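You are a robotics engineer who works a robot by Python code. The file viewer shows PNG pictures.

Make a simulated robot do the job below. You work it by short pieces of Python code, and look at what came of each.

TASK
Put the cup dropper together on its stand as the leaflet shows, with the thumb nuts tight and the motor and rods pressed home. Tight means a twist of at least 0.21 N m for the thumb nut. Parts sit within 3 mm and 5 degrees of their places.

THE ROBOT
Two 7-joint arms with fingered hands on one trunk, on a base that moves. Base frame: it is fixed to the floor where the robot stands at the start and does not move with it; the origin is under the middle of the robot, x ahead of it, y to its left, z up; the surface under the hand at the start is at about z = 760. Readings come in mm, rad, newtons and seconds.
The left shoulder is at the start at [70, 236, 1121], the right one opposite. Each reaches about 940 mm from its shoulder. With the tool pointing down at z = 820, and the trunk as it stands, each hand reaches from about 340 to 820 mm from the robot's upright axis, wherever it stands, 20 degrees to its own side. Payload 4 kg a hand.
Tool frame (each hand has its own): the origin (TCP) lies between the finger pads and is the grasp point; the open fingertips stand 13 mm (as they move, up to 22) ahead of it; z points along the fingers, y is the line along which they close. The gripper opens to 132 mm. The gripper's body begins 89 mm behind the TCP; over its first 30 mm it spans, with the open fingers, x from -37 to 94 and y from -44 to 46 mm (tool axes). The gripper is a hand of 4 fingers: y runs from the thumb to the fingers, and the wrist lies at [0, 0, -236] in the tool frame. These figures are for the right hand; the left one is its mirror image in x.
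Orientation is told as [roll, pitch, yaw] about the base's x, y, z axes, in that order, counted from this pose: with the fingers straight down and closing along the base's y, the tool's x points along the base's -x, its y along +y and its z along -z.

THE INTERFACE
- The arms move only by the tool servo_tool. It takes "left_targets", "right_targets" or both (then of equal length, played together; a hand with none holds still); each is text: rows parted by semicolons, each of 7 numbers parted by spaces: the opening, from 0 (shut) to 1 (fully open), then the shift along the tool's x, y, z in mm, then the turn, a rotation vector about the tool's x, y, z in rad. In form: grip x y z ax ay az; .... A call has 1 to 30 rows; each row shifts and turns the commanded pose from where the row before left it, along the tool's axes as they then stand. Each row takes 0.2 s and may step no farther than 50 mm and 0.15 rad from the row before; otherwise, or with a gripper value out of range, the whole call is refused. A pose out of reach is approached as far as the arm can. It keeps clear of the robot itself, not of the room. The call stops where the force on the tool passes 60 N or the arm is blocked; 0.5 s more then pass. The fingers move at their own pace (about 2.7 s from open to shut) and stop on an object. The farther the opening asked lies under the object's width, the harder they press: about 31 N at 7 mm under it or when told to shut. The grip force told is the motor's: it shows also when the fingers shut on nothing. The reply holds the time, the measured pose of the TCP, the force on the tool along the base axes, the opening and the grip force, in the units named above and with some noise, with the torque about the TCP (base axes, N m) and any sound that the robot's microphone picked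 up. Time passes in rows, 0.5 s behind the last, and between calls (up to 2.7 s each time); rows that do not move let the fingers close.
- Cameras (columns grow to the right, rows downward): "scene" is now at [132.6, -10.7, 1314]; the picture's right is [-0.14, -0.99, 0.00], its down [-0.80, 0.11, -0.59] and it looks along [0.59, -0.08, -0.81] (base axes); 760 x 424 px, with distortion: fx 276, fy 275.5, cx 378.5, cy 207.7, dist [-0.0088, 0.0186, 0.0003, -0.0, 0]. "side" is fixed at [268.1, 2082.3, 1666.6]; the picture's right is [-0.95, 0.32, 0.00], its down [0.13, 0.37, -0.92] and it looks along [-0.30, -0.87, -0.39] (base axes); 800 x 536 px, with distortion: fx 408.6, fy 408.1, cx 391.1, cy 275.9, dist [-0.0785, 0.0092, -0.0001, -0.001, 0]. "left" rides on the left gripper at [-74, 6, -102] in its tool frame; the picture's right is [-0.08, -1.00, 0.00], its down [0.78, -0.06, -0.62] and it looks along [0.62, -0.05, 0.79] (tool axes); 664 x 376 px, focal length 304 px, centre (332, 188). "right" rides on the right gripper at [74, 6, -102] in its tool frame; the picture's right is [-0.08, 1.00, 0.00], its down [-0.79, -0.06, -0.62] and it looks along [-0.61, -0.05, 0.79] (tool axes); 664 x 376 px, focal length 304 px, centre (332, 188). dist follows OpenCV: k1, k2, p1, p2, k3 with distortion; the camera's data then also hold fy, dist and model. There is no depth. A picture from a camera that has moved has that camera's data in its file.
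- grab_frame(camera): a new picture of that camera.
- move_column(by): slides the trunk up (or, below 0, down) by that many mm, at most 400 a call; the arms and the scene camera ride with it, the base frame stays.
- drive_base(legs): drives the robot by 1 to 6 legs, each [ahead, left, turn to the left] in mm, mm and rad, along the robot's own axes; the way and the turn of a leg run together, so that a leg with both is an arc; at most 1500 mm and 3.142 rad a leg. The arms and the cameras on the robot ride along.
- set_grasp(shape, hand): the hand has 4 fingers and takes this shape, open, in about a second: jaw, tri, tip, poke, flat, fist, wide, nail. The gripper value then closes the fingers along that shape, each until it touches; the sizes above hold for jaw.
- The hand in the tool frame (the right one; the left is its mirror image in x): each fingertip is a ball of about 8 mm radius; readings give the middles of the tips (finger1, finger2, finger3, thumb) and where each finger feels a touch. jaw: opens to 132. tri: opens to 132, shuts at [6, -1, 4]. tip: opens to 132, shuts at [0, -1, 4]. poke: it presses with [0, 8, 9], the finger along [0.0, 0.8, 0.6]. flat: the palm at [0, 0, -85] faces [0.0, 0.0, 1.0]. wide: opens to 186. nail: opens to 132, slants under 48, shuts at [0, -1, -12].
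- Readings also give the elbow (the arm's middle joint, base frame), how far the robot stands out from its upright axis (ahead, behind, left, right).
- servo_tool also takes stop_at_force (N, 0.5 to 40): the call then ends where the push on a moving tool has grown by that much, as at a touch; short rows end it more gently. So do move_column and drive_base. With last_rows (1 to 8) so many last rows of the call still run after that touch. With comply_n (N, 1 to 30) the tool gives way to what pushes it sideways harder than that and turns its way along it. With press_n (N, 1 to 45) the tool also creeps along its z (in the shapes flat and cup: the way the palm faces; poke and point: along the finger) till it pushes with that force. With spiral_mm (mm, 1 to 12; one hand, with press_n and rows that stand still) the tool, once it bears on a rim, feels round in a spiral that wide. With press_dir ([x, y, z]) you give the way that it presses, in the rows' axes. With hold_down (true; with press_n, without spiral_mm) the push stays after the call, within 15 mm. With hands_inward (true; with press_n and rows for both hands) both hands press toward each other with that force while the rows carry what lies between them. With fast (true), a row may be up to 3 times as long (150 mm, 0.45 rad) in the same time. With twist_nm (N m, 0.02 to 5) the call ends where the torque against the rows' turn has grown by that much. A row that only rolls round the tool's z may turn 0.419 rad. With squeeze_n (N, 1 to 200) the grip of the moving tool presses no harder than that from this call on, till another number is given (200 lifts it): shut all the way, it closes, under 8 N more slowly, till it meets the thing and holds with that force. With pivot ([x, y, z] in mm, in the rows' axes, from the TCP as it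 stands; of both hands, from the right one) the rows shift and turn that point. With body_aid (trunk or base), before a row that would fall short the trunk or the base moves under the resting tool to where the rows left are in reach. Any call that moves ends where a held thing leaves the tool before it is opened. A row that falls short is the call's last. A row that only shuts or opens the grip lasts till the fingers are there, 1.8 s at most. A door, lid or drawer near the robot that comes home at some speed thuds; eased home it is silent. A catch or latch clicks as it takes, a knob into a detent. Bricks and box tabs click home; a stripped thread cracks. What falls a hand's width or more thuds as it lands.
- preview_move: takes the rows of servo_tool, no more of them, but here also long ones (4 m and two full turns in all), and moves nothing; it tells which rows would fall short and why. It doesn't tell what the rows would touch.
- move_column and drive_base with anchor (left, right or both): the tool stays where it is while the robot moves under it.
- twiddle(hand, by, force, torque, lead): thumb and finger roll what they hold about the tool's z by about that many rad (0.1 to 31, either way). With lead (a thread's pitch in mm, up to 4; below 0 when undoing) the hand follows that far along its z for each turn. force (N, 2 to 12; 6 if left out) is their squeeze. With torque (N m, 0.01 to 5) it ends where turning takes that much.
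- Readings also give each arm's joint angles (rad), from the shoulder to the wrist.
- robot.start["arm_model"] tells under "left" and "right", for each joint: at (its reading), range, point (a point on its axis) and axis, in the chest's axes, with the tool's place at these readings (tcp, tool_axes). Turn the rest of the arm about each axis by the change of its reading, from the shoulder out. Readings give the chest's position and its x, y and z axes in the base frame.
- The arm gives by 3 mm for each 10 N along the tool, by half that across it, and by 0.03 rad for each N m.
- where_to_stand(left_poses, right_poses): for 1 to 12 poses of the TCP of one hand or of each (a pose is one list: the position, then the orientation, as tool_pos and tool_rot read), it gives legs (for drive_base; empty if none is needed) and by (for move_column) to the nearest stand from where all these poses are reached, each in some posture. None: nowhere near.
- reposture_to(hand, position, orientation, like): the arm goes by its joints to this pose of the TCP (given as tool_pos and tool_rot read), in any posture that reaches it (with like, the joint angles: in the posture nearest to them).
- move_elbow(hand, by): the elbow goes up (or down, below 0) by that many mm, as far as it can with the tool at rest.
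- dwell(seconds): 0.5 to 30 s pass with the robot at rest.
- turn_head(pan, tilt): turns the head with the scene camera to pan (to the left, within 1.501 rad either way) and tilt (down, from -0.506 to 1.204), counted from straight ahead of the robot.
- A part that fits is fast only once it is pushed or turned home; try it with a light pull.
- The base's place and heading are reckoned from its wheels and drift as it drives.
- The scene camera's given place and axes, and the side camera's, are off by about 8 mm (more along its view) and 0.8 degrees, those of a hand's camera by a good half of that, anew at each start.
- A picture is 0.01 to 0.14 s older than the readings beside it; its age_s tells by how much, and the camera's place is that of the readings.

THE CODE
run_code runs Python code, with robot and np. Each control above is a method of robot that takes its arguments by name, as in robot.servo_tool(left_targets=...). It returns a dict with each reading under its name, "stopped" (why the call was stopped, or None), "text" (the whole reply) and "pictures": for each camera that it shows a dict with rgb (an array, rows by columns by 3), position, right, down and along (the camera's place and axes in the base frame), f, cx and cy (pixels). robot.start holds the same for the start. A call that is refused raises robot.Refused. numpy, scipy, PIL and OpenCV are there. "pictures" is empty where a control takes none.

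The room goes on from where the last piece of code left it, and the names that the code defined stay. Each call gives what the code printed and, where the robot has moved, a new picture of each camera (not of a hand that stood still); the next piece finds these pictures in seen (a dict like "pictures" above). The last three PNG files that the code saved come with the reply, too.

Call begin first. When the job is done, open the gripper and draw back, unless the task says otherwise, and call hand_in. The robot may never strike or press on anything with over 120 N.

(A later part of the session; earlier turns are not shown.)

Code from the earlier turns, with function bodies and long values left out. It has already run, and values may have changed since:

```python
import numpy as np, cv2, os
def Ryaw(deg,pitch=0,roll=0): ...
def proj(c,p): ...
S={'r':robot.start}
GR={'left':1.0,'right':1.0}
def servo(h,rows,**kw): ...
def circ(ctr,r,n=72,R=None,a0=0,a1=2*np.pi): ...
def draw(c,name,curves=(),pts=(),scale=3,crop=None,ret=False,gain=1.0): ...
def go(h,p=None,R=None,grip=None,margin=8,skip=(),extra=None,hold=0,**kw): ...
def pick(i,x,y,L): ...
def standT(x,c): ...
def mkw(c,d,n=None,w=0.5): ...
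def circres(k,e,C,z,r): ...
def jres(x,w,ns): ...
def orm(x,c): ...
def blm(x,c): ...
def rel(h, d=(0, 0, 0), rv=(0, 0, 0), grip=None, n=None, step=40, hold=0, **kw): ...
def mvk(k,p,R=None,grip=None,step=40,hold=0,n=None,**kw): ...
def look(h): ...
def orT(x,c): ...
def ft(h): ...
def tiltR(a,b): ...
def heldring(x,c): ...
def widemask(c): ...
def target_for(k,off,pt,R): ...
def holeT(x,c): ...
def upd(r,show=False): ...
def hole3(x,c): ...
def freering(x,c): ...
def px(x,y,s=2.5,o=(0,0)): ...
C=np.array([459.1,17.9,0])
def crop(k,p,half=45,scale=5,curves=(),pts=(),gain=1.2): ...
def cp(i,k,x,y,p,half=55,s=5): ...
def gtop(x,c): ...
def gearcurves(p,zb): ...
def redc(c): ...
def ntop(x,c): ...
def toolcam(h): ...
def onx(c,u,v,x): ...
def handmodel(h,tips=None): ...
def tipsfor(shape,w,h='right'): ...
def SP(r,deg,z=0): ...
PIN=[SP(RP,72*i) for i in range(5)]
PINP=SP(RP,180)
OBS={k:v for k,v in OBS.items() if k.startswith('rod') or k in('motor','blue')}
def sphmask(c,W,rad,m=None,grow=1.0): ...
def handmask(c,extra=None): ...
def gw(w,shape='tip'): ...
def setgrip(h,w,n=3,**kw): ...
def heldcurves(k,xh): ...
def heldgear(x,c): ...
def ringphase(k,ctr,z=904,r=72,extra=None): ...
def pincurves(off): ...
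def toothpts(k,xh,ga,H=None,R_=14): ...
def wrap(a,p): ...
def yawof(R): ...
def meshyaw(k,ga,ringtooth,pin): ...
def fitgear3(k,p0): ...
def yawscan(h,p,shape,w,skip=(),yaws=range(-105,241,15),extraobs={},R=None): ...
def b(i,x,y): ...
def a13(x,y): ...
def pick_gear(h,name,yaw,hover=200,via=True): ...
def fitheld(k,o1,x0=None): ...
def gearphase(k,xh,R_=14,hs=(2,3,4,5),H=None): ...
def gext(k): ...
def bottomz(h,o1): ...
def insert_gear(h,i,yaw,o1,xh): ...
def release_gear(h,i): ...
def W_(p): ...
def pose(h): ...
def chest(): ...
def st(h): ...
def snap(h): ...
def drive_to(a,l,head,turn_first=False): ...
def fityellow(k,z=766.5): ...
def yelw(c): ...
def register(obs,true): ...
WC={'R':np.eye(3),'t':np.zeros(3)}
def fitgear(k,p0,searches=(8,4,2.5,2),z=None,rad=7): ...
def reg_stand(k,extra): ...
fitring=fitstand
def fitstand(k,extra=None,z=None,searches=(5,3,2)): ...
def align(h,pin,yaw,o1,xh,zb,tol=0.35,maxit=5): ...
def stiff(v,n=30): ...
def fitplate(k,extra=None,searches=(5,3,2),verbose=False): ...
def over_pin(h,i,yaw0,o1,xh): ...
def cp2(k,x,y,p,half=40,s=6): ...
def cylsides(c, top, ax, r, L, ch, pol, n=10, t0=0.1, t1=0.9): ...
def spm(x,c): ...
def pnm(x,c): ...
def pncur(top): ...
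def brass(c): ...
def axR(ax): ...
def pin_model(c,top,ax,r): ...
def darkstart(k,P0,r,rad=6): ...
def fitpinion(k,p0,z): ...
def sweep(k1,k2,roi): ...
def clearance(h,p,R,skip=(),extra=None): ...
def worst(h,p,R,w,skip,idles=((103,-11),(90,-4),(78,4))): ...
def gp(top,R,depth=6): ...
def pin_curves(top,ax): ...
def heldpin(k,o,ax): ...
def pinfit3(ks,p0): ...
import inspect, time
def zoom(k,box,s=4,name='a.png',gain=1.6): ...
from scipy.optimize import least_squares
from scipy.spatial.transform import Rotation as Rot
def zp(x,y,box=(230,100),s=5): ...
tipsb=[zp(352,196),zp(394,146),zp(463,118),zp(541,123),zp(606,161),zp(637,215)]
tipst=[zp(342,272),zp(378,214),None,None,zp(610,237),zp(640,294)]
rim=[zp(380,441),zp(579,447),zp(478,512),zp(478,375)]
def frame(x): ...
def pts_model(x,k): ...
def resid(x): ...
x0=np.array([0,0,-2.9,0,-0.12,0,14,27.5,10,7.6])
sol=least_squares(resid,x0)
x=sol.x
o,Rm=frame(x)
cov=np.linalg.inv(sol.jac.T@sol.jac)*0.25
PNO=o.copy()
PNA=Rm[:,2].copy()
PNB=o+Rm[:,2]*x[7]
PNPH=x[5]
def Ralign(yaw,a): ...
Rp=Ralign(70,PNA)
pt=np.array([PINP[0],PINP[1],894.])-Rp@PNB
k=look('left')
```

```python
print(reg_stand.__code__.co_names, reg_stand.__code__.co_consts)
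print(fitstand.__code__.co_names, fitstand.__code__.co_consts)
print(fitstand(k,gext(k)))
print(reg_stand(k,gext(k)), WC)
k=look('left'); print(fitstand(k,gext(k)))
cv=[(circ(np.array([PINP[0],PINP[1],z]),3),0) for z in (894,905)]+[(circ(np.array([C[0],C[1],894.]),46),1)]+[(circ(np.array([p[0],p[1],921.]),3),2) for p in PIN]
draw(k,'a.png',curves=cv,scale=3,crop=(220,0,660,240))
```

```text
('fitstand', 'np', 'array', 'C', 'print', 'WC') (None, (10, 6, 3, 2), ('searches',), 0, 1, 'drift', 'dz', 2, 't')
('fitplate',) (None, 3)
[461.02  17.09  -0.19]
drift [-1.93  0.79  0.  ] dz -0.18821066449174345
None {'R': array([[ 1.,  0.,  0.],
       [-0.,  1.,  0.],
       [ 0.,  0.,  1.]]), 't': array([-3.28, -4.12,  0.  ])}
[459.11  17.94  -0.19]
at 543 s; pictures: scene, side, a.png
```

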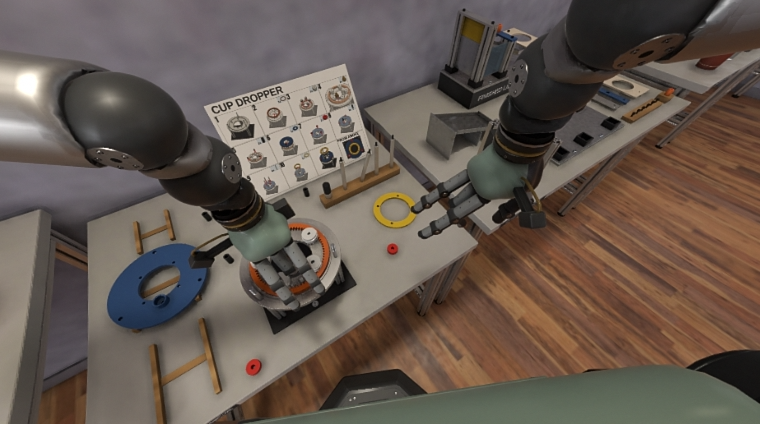

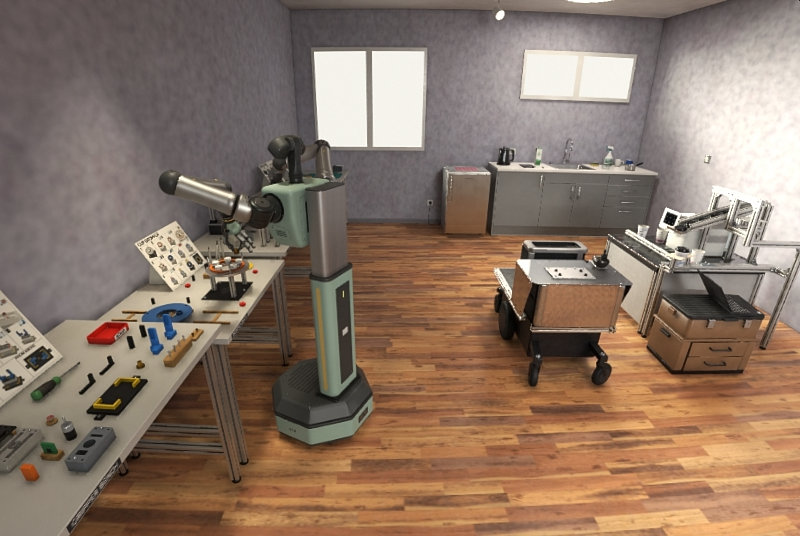

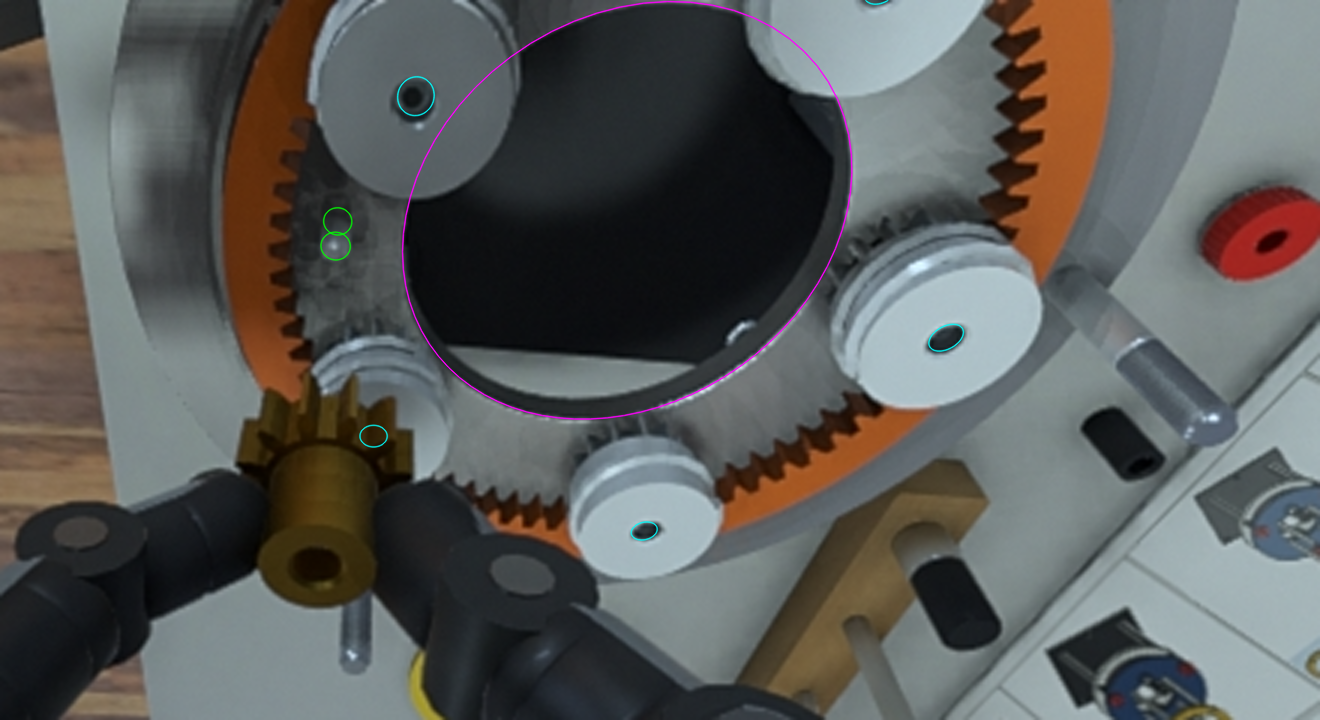

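```python
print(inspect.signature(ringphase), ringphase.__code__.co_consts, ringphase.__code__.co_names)
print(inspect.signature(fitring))
def pnext(k):
    e=[[*(k['p']+k['R']@(PNO+PNA*4)),12],[*(k['p']+k['R']@(PNO+PNA*22)),17]]
    return e+[[p[0],p[1],914.,21] for p in PIN]
def pn_err(k,zb,Rp):
    s=fitstand(k,pnext(k)); off=np.array([s[0]-C[0],s[1]-C[1],0])
    tgt=np.array([PINP[0],PINP[1],zb])+off
    b=k['p']+k['R']@PNB
    return tgt-b, tgt-Rp@PNB, s
e,ptg,s=pn_err(k,922,Rp); print(e,s)
mvk(k,ptg,Rp,step=10,hold=1,stop_at_force=3); st('left')
k=look('left'); e,ptg,s=pn_err(k,922,Rp); print(e,s)
cv=[(circ(np.array([PINP[0],PINP[1],z]),3),0) for z in (894,905)]+[(circ(np.array([C[0],C[1],894.]),46),1)]
pts=[np.array([C[0]+70.3*np.cos(np.radians(a)),C[1]+70.3*np.sin(np.radians(a)),904]) for a in np.arange(139,190,5)]
draw(k,'a.png',curves=cv,pts=pts,scale=6,crop=(250,60,420,210),gain=1.3)
```

```text
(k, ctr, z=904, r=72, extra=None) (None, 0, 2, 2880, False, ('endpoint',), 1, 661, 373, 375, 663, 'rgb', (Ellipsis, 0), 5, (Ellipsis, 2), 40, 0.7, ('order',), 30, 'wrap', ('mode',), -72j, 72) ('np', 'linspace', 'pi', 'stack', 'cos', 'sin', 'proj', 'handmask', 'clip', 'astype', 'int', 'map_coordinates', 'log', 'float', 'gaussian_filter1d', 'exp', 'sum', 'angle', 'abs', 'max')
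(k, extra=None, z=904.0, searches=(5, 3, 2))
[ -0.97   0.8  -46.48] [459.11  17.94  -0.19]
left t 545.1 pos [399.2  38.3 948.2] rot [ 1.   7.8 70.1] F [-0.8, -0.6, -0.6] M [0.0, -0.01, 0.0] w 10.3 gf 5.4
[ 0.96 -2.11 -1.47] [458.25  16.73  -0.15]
at 546 s; pictures: scene, left, side, a.png
```

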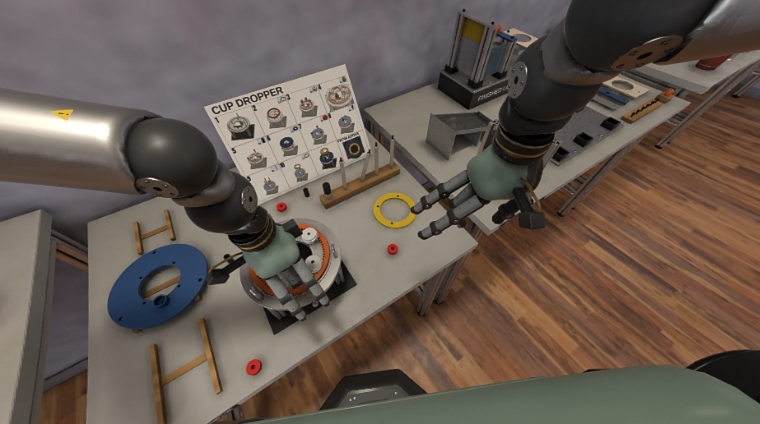

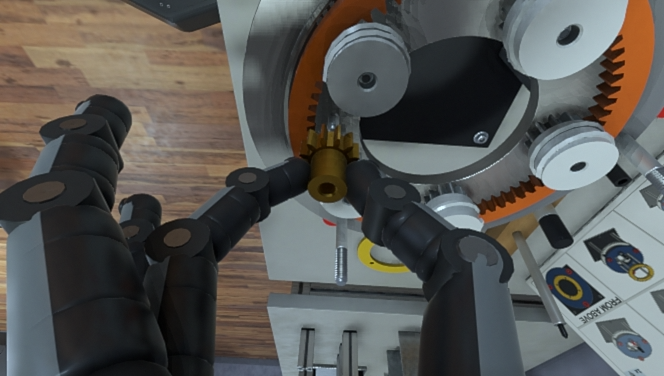

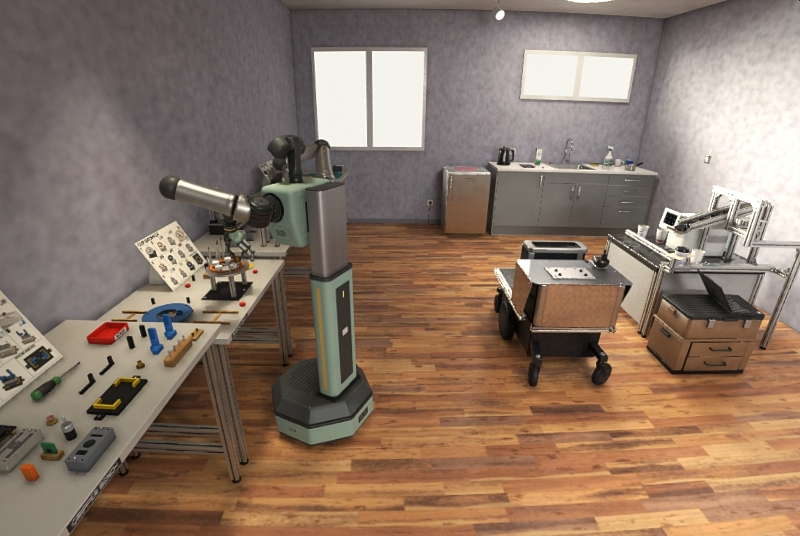

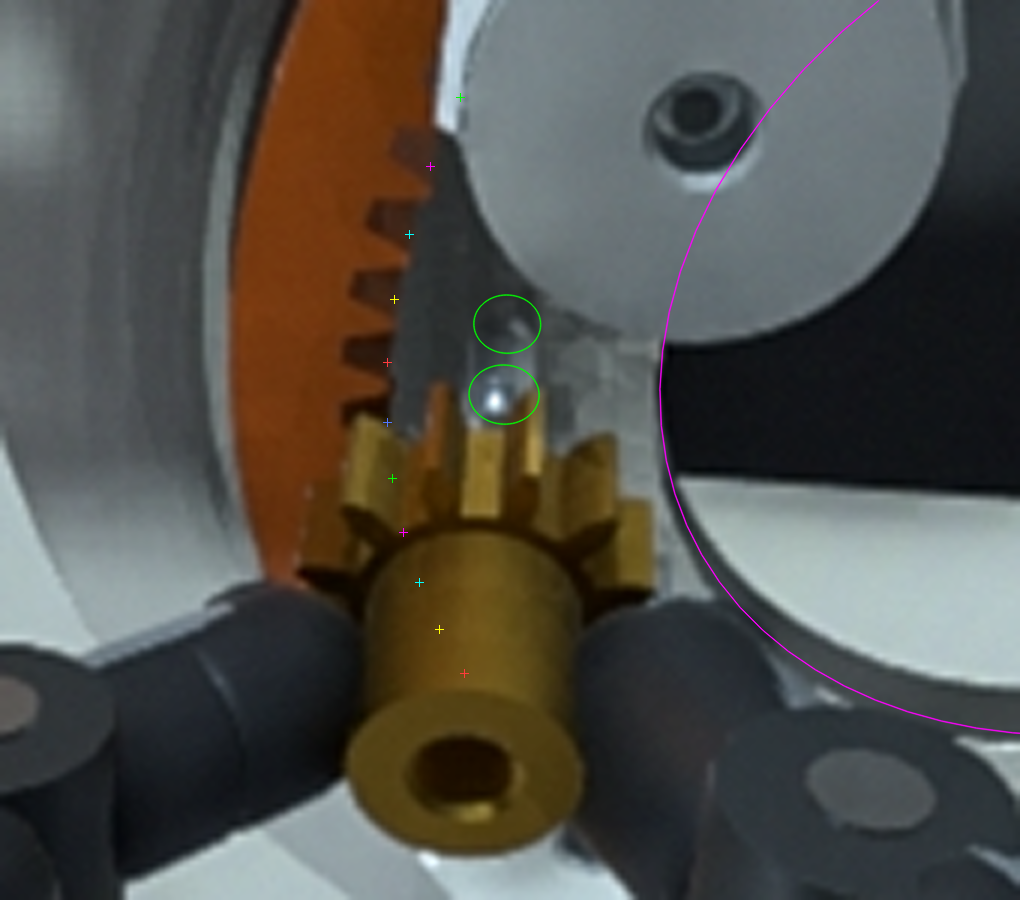

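```python
rg=fitring(k,pnext(k)); print(rg)
print(ringphase(k,np.array([rg[0],rg[1]]),extra=pnext(k)))
def pn_hand(k):
    return heldpin(k,PNO,-PNA)
print(pn_hand(k))
```

```text
n/med [(36, 0.08)]
[459.09  16.41   1.11]
(np.float64(-0.015233853600770515), np.float64(0.15876068141325225))
[-0.11 -0.1  -2.86]
at 546 s; pictures: none, as the robot has not moved
```

```python
def pn_curves(k,o,a,ph=0):
    v=np.cross([0,0,1.],a); Rm=Rot.from_rotvec(v/np.linalg.norm(v)*np.arcsin(np.linalg.norm(v))).as_matrix()
    W=lambda q:k['p']+(k['R']@(o[:,None]+Rm@np.array(q).T)).T
    t=np.linspace(0,2*np.pi,72)
    cv=[(W(np.c_[8.05*np.cos(t),8.05*np.sin(t),0*t]),0),(W(np.c_[3.3*np.cos(t),3.3*np.sin(t),0*t]),0)]
    for i in range(6):
        an=PNPH+ph+np.radians(30)*(i-2.5); d=np.array([-np.cos(an),-np.sin(an),0])*13.63
        cv.append((W([d+[0,0,27.26],d+[0,0,16.8]]),2))
    return cv
k=look('left')
draw(k,'a.png',curves=pn_curves(k,PNO,PNA),scale=8,crop=(270,100,390,215),gain=1.3)
print(k['tips'],pn_hand(k))
```

```text
[[-23.   82.4   2.4]
 [  0.8  13.6   4.4]
 [ 23.3  82.6   2.1]
 [  0.1 -15.1   3.9]] [-0.12 -0.19 -2.87]
at 546 s; pictures: scene, side, a.png
```

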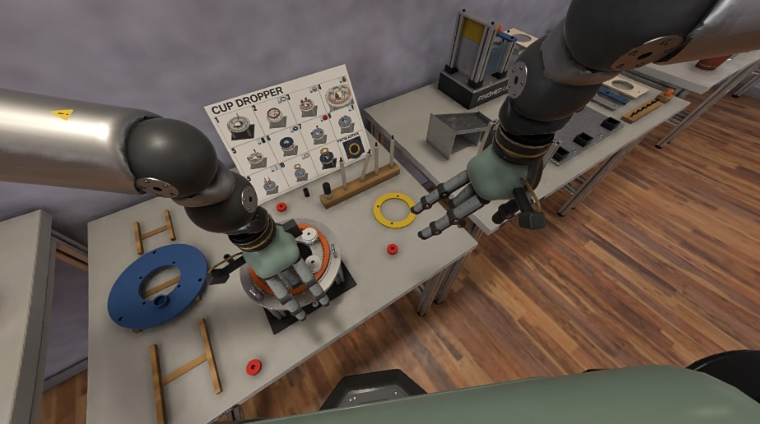

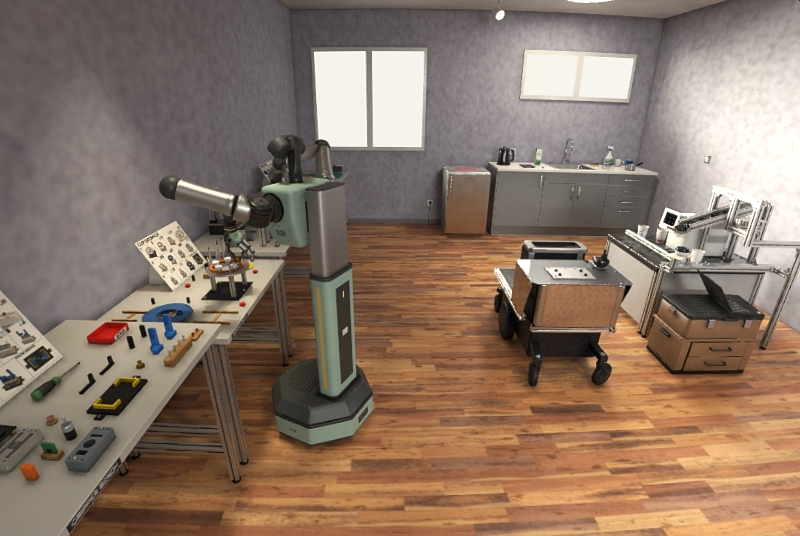

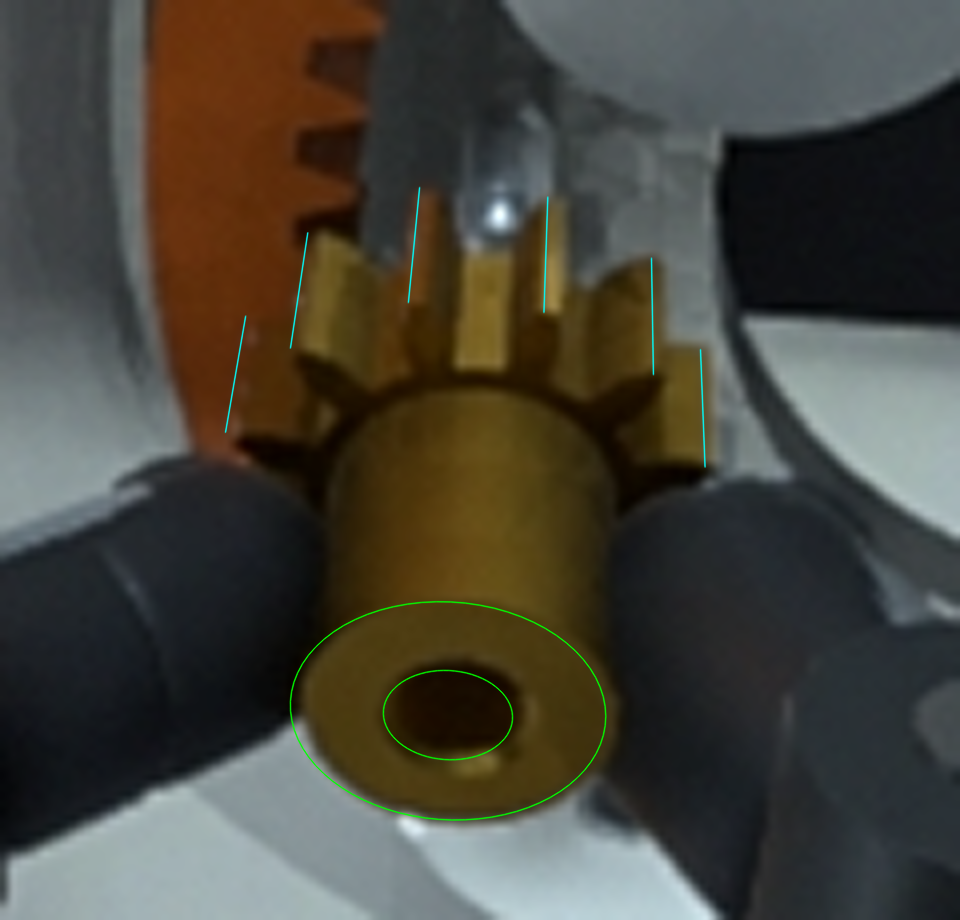

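```python
PNO=PNO+[0,-0.6,0]; PNB=PNB+[0,-0.5,0]; PNA=(PNB-PNO)/np.linalg.norm(PNB-PNO)
Rp=Ralign(63,PNA)
for it in range(5):
    e,ptg,s=pn_err(k,911,Rp); print(np.round(e,2),np.round(s,2))
    if it>0 and np.hypot(*e[:2])<0.35: break
    mvk(k,ptg,Rp,step=5,hold=1,stop_at_force=3); 
    if S['r']['stopped']: print(S['r']['stopped']); break
    k=look('left')
st('left')
off=np.array([s[0]-C[0],s[1]-C[1],0])
cv=[(circ(np.array([PINP[0],PINP[1],z])+off,3),1) for z in (894,905)]
draw(k,'a.png',curves=pn_curves(k,PNO,PNA)+cv,scale=8,crop=(270,100,390,215),gain=1.3)
```

```text
[  0.45  -1.89 -12.51] [458.23  16.71  -0.13]
[-0.49 -0.73  1.27] [457.56  16.75  -1.29]
[-0.59  0.58 -0.6 ] [457.66  16.05  -0.93]
[-0.49 -0.07  1.01] [457.44  16.99  -1.76]
[-0.23  0.15 -0.41] [457.8   15.87  -1.49]
left t 551.4 pos [399.6  35.5 936.3] rot [ 0.9  8.4 63.2] F [-0.8, -0.4, -1.7] M [0.04, -0.02, 0.03] w 10.3 gf 4.7
at 551 s; pictures: scene, left, side, a.png
```

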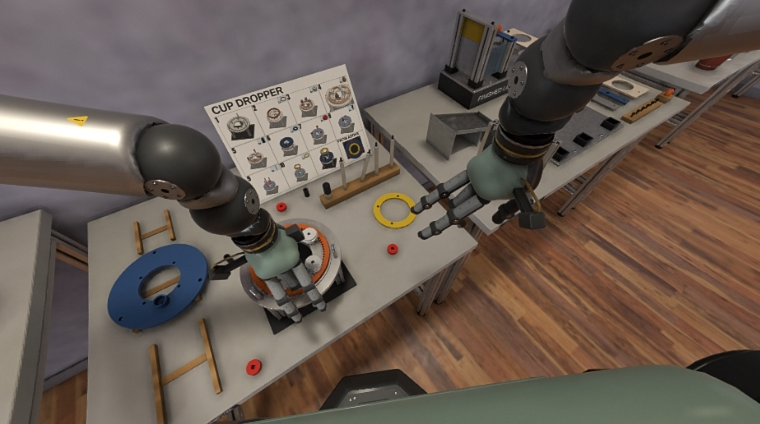

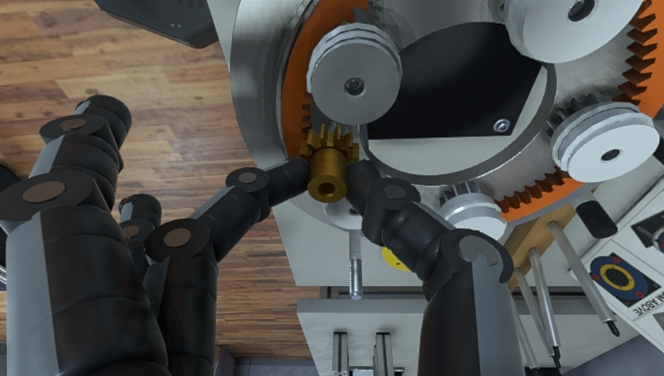

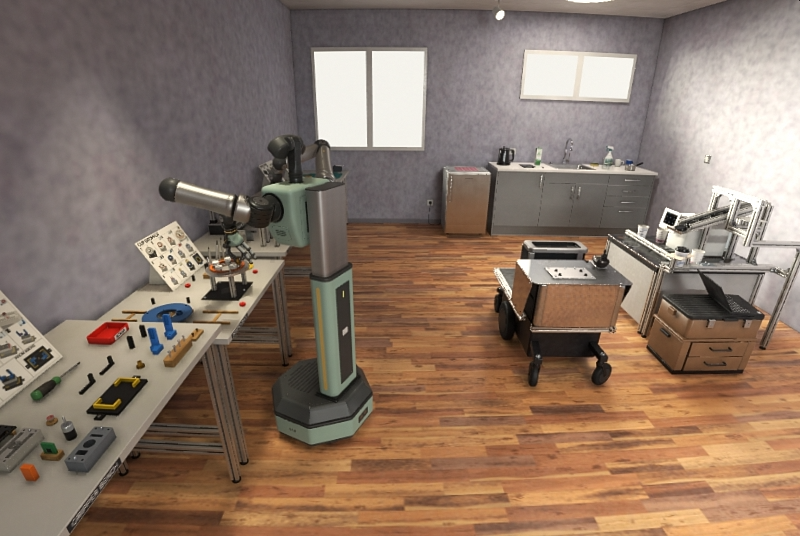

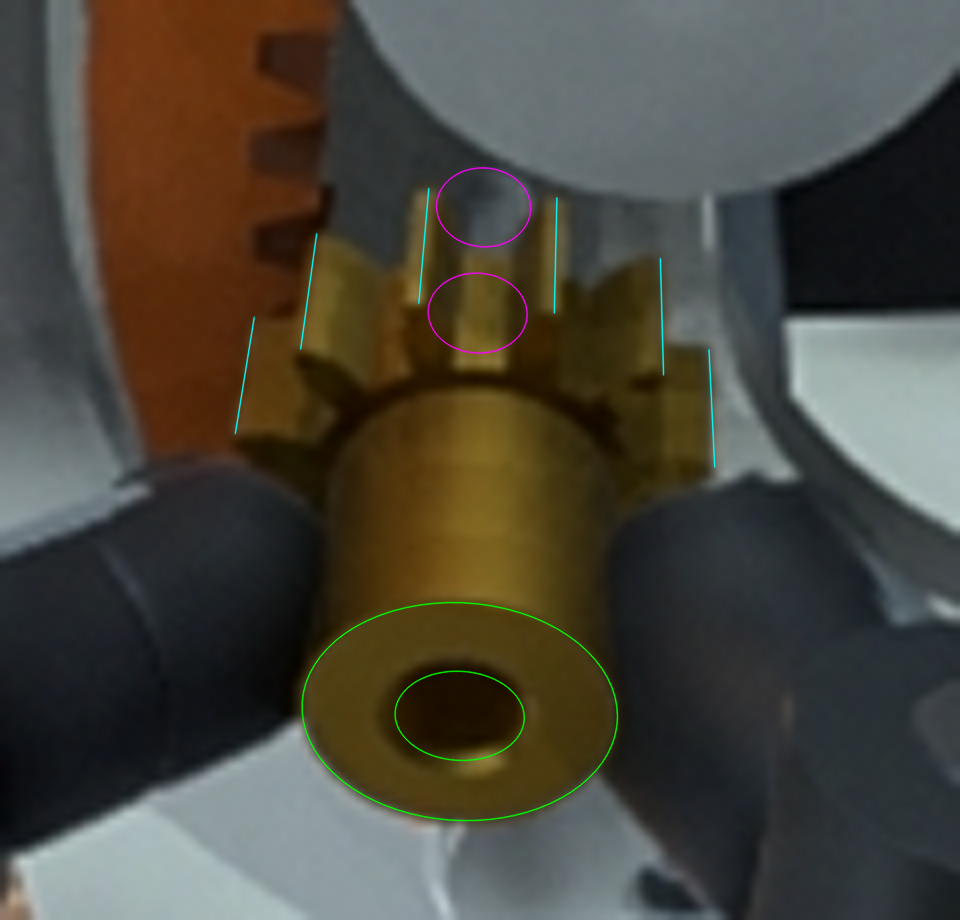

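```python
rel('left',d=(0,0,-20),n=12,stop_at_force=2.5)
st('left'); print(S['r']['stopped'])
k=look('left'); b=k['p']+k['R']@PNB; print('bottom',b)
draw(k,'a.png',curves=pn_curves(k,PNO,PNA),scale=8,crop=(270,100,390,215),gain=1.3)
```

```text
STOPPED: stopped in row 7 (left hand): the force on the tool changed by as much as was asked; the commanded pose now li
left t 553.4 pos [398.3  37.  928.8] rot [ 0.9  8.4 63.2] F [0.7, 0.3, 0.4] M [0.02, -0.03, 0.0] w 10.4 gf 5.4
stopped in row 7 (left hand): the force on the tool changed by as much as was asked; the commanded pose now lies on the row's line, as far along as the tool got
bottom [400.1   38.25 903.86]
at 554 s; pictures: scene, left, side, a.png
```

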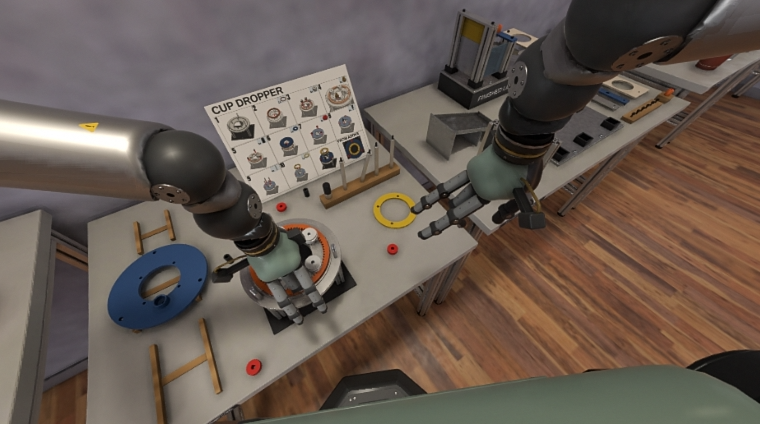

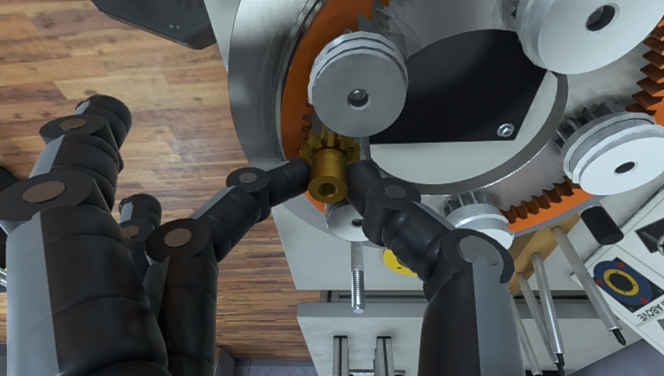

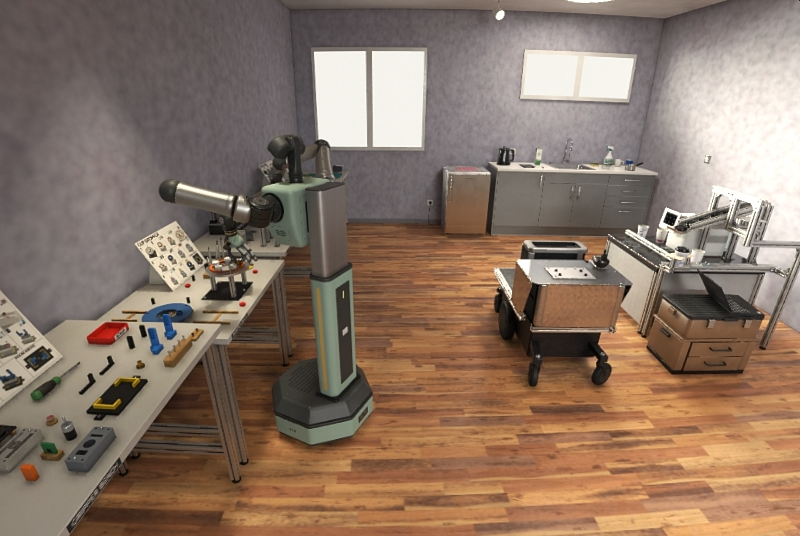

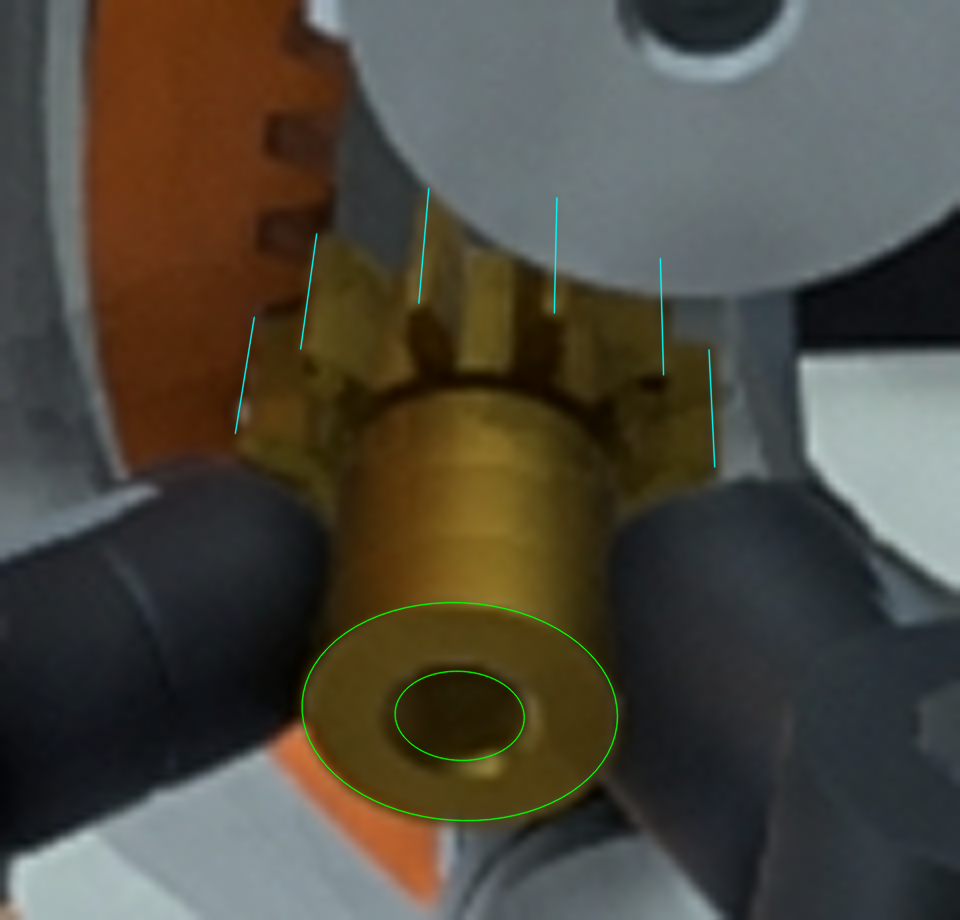

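```python
e,ptg,s=pn_err(k,904,Rp); print(np.round(e,2),np.round(s,2), 'tool frame', np.round(k['R'].T@e,2))
print(fitstand(k,pnext(k),z=0))
off=np.array([s[0]-C[0],s[1]-C[1],s[2]])
cv=[(circ(np.array([C[0],C[1],894.])+off,46),1),(circ(np.array([C[0],C[1],894.])+off,108),1)]+[(circ(np.array([p[0],p[1],921.])+off,3),2) for p in PIN]
draw(k,'a.png',curves=cv,scale=3,crop=(210,0,660,300),gain=1.3)
```

```text
[ 0.8  -0.31  0.14] [457.61  17.74  -1.06] tool frame [-0.06 -0.85 -0.16]
[457.61  17.74  -1.06]
at 554 s; pictures: a.png
```

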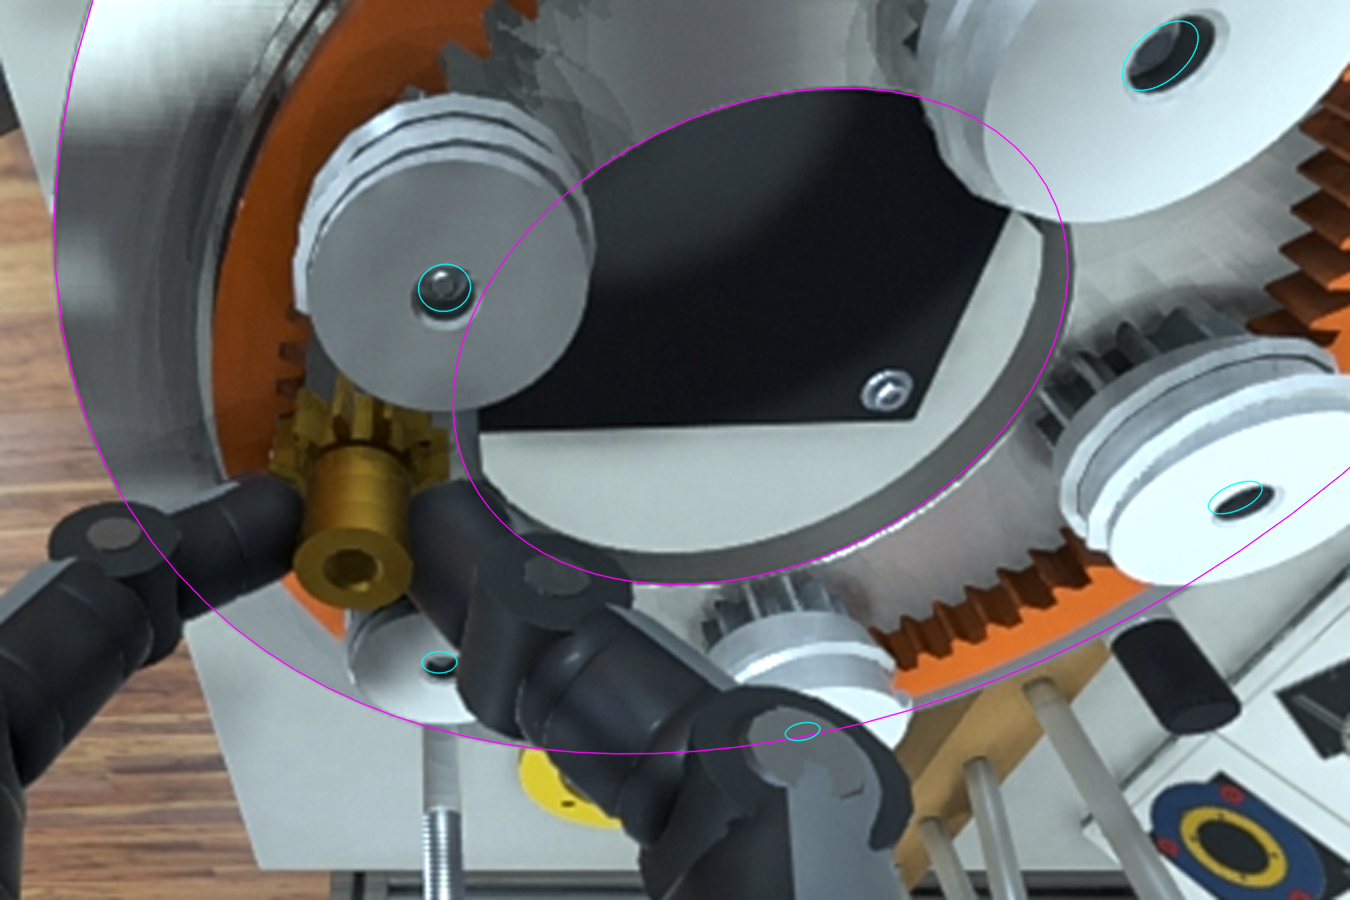

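```python
g=GR['left']
a=PNA; d=k['R'].T@np.array([e[0],e[1],0])
rows=[[g,*d,0,0,0],[g,0,0,0,0,0,0]]
for ang in (0.04,0.04,0.04,-0.04,-0.04,-0.04,-0.04,-0.04,-0.04,0.04,0.04,0.04):
    rows.append([g,0,0,0,*(a*ang)])
rows+= [[g,0,0,0,0,0,0]]*4
servo('left',rows,press_n=2,press_dir=[float(v) for v in a],pivot=[float(v) for v in PNB])
st('left'); print(S['r']['stopped']); print([l for l in S['r']['text'].split('\n') if 'sound' in l or 'press' in l])
k=look('left'); b=k['p']+k['R']@PNB; print('bottom',b)
draw(k,'a.png',curves=pn_curves(k,PNO,PNA),scale=8,crop=(270,100,390,215),gain=1.3)
```

```text
left t 557.9 pos [398.5  36.1 920. ] rot [ 1.1  8.2 62.9] F [-0.2, 0.2, 0.2] M [-0.03, -0.02, 0.0] w 10.6 gf 4.6
None
[]
bottom [400.59  36.2  895.22]
at 558 s; pictures: scene, left, side, a.png
```

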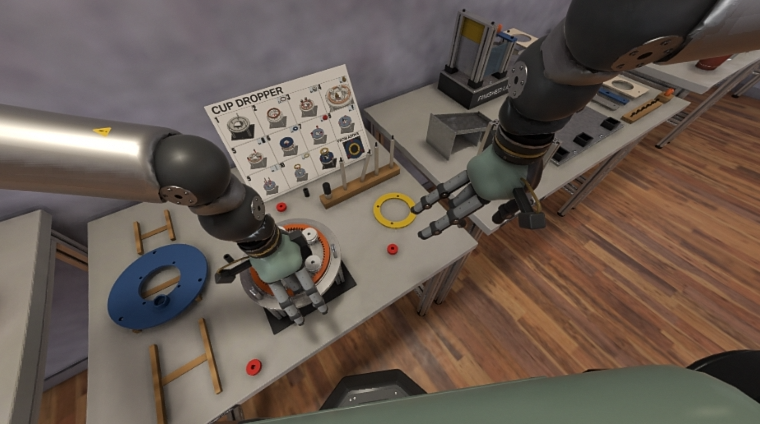

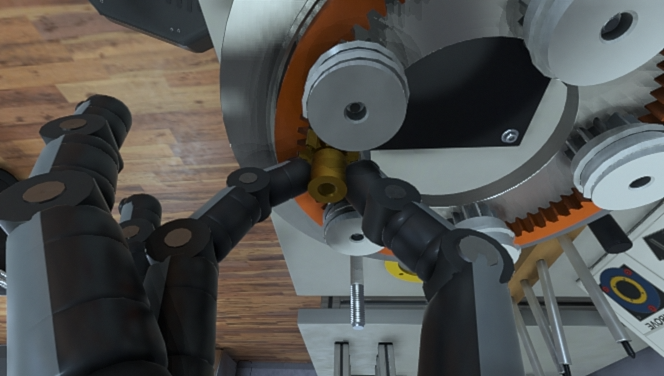

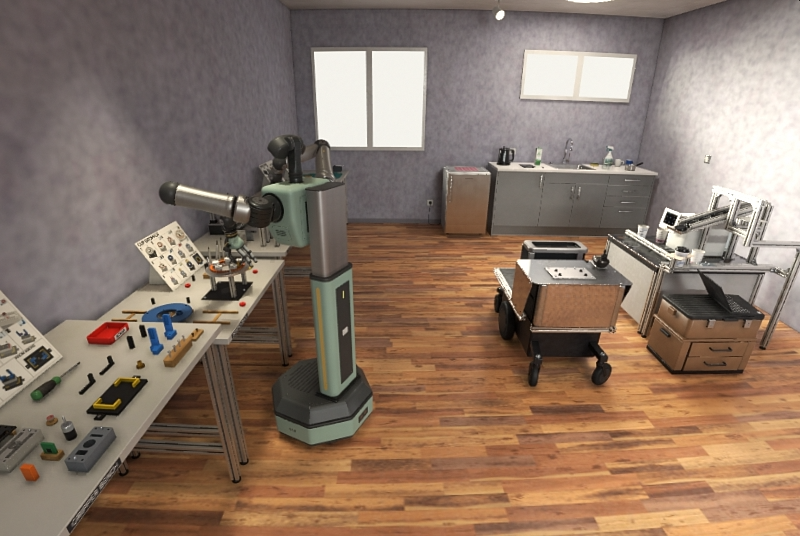

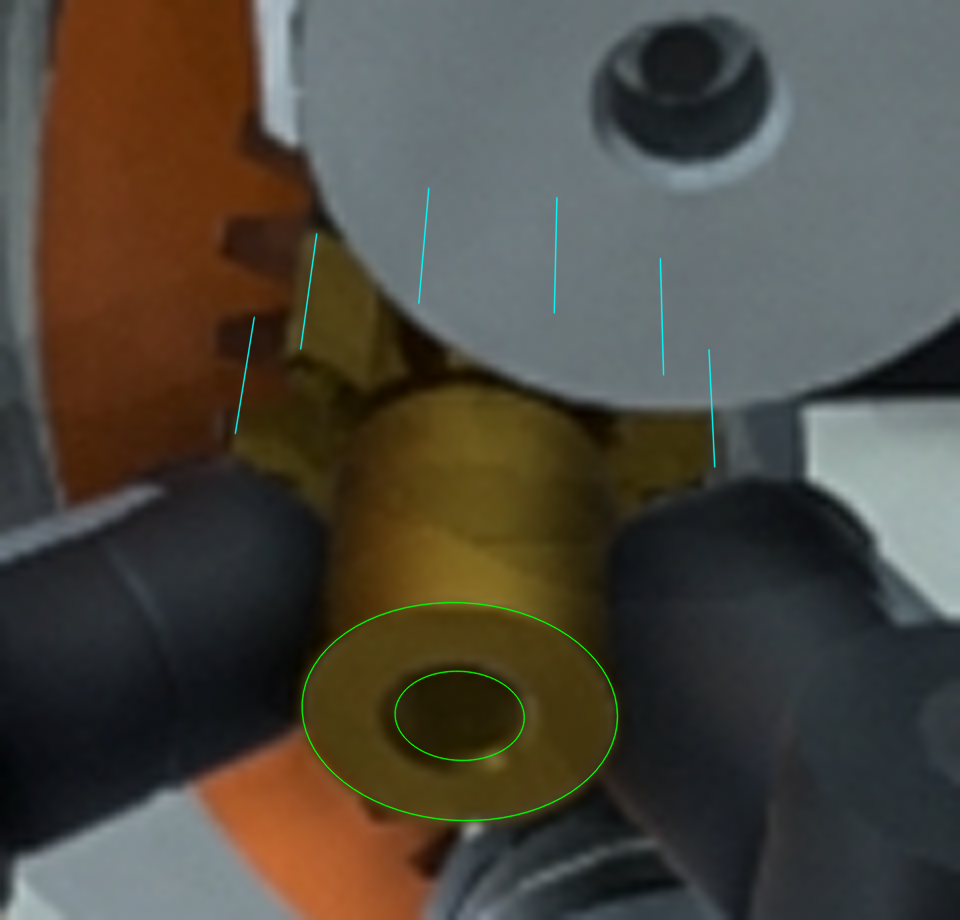

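```python
rel('left',d=(0,0,-3),n=4,stop_at_force=2.5); st('left')
setgrip('left',24,n=4); st('left')
rel('left',d=(0,0,50),n=6,stop_at_force=4); st('left')
k=look('left')
OBS['pinion']=(PINP[:2].copy(),14,922)
s=fitstand(k,[[p[0],p[1],914.,21] for p in PIN+[PINP]]); print(s)
off=np.array([s[0]-C[0],s[1]-C[1],s[2]])
cv=[(circ(np.array([PINP[0],PINP[1],921.5])+off,8),0)]+[(circ(np.array([p[0],p[1],921.])+off,3),2) for p in PIN]
draw(k,'a.png',curves=cv,scale=6,crop=(250,50,420,210),gain=1.3)
print(OBS)
```

```text
STOPPED: stopped in row 4 (left hand): the force on the tool changed by as much as was asked; the commanded pose now li
left t 559.9 pos [398.7  36.1 918. ] rot [ 1.1  8.2 62.9] F [-0.1, -0.1, -1.4] M [-0.01, 0.02, -0.04] w 10.6 gf 5.3
left t 562.0 pos [398.5  36.  918.1] rot [ 1.1  8.2 62.9] F [0.0, 0.0, -0.1] M [0.02, 0.03, -0.01] w 25.9 gf 0.2
left t 564.3 pos [398.3  37.1 967.7] rot [ 1.1  8.3 62.9] F [0.5, -0.1, -0.6] M [-0.01, -0.02, -0.01] w 25.3 gf 0.1
[458.42  17.87  -0.5 ]
{'rod0': (array([ 571.28, -268.07]), 10, 925), 'rod1': (array([ 551.59, -323.69]), 10, 925), 'rod2': (array([ 531.89, -379.31]), 10, 925), 'rod3': (array([ 512.2 , -434.92]), 10, 925), 'motor': (array([ 589.9, -212.5]), 11, 841), 'blue': (array([733.15, 238.53]), 112, 800), 'stand': (array([459.1,  17.9]), 109, 898), 'ring': (array([459.1,  17.9]), 84.5, 904.5), 'post0': (array([550.48, -14.64]), 4.5, 949), 'post1': (array([441.59, 113.31]), 4.5, 949), 'post2': (array([385.23, -44.97]), 4.5, 949), 'pin0': (array([515.81,  -2.29]), 18, 922), 'pin1': (array([495.83,  65.6 ]), 18, 922), 'pin2': (array([425.09,  67.57]), 18, 922), 'pin3': (array([401.35,   0.9 ]), 18, 922), 'pin4': (array([457.42, -42.28]), 18, 922), 'yellow': (array([ 408., -310.]), 66, 767), 'n2': (array([ 332., -193.]),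 15, 776), 'n1': (array([400., 215.]), 15, 776), 'n3': (array([ 686.13, -101.88]), 15, 776), 's1': (array([829.58,  57.37]), 8, 789), 's2': (array([ 667.32, -187.03]), 8, 790), 's3': (array([659.25,  99.96]), 8, 790), 'rod1b': (array([ 537.92, -344.31]), 18, 925), 'holder0': (array([ 509.25, -440.24]), 25, 782), 'holder1': (array([ 519.68, -410.79]), 25, 782), 'holder2': (array([ 530.12, -381.33]), 25, 782), 'holder3': (array([ 540.55, -351.87]), 25, 782), 'holder4': (array([ 550.98, -322.41]), 25, 782), 'holder5': (array([ 561.41, -292.96]), 25, 782), 'holder6': (array([ 571.84, -263.5 ]), 25, 782), 'holder7': (array([ 582.27, -234.04]), 25, 782), 'holder8': (array([ 592.71, -204.58]), 25, 782), 'pinion': (array([402.39,  38.09]), 14, 922)}
at 565 s; pictures: scene, left, side, a.png
```

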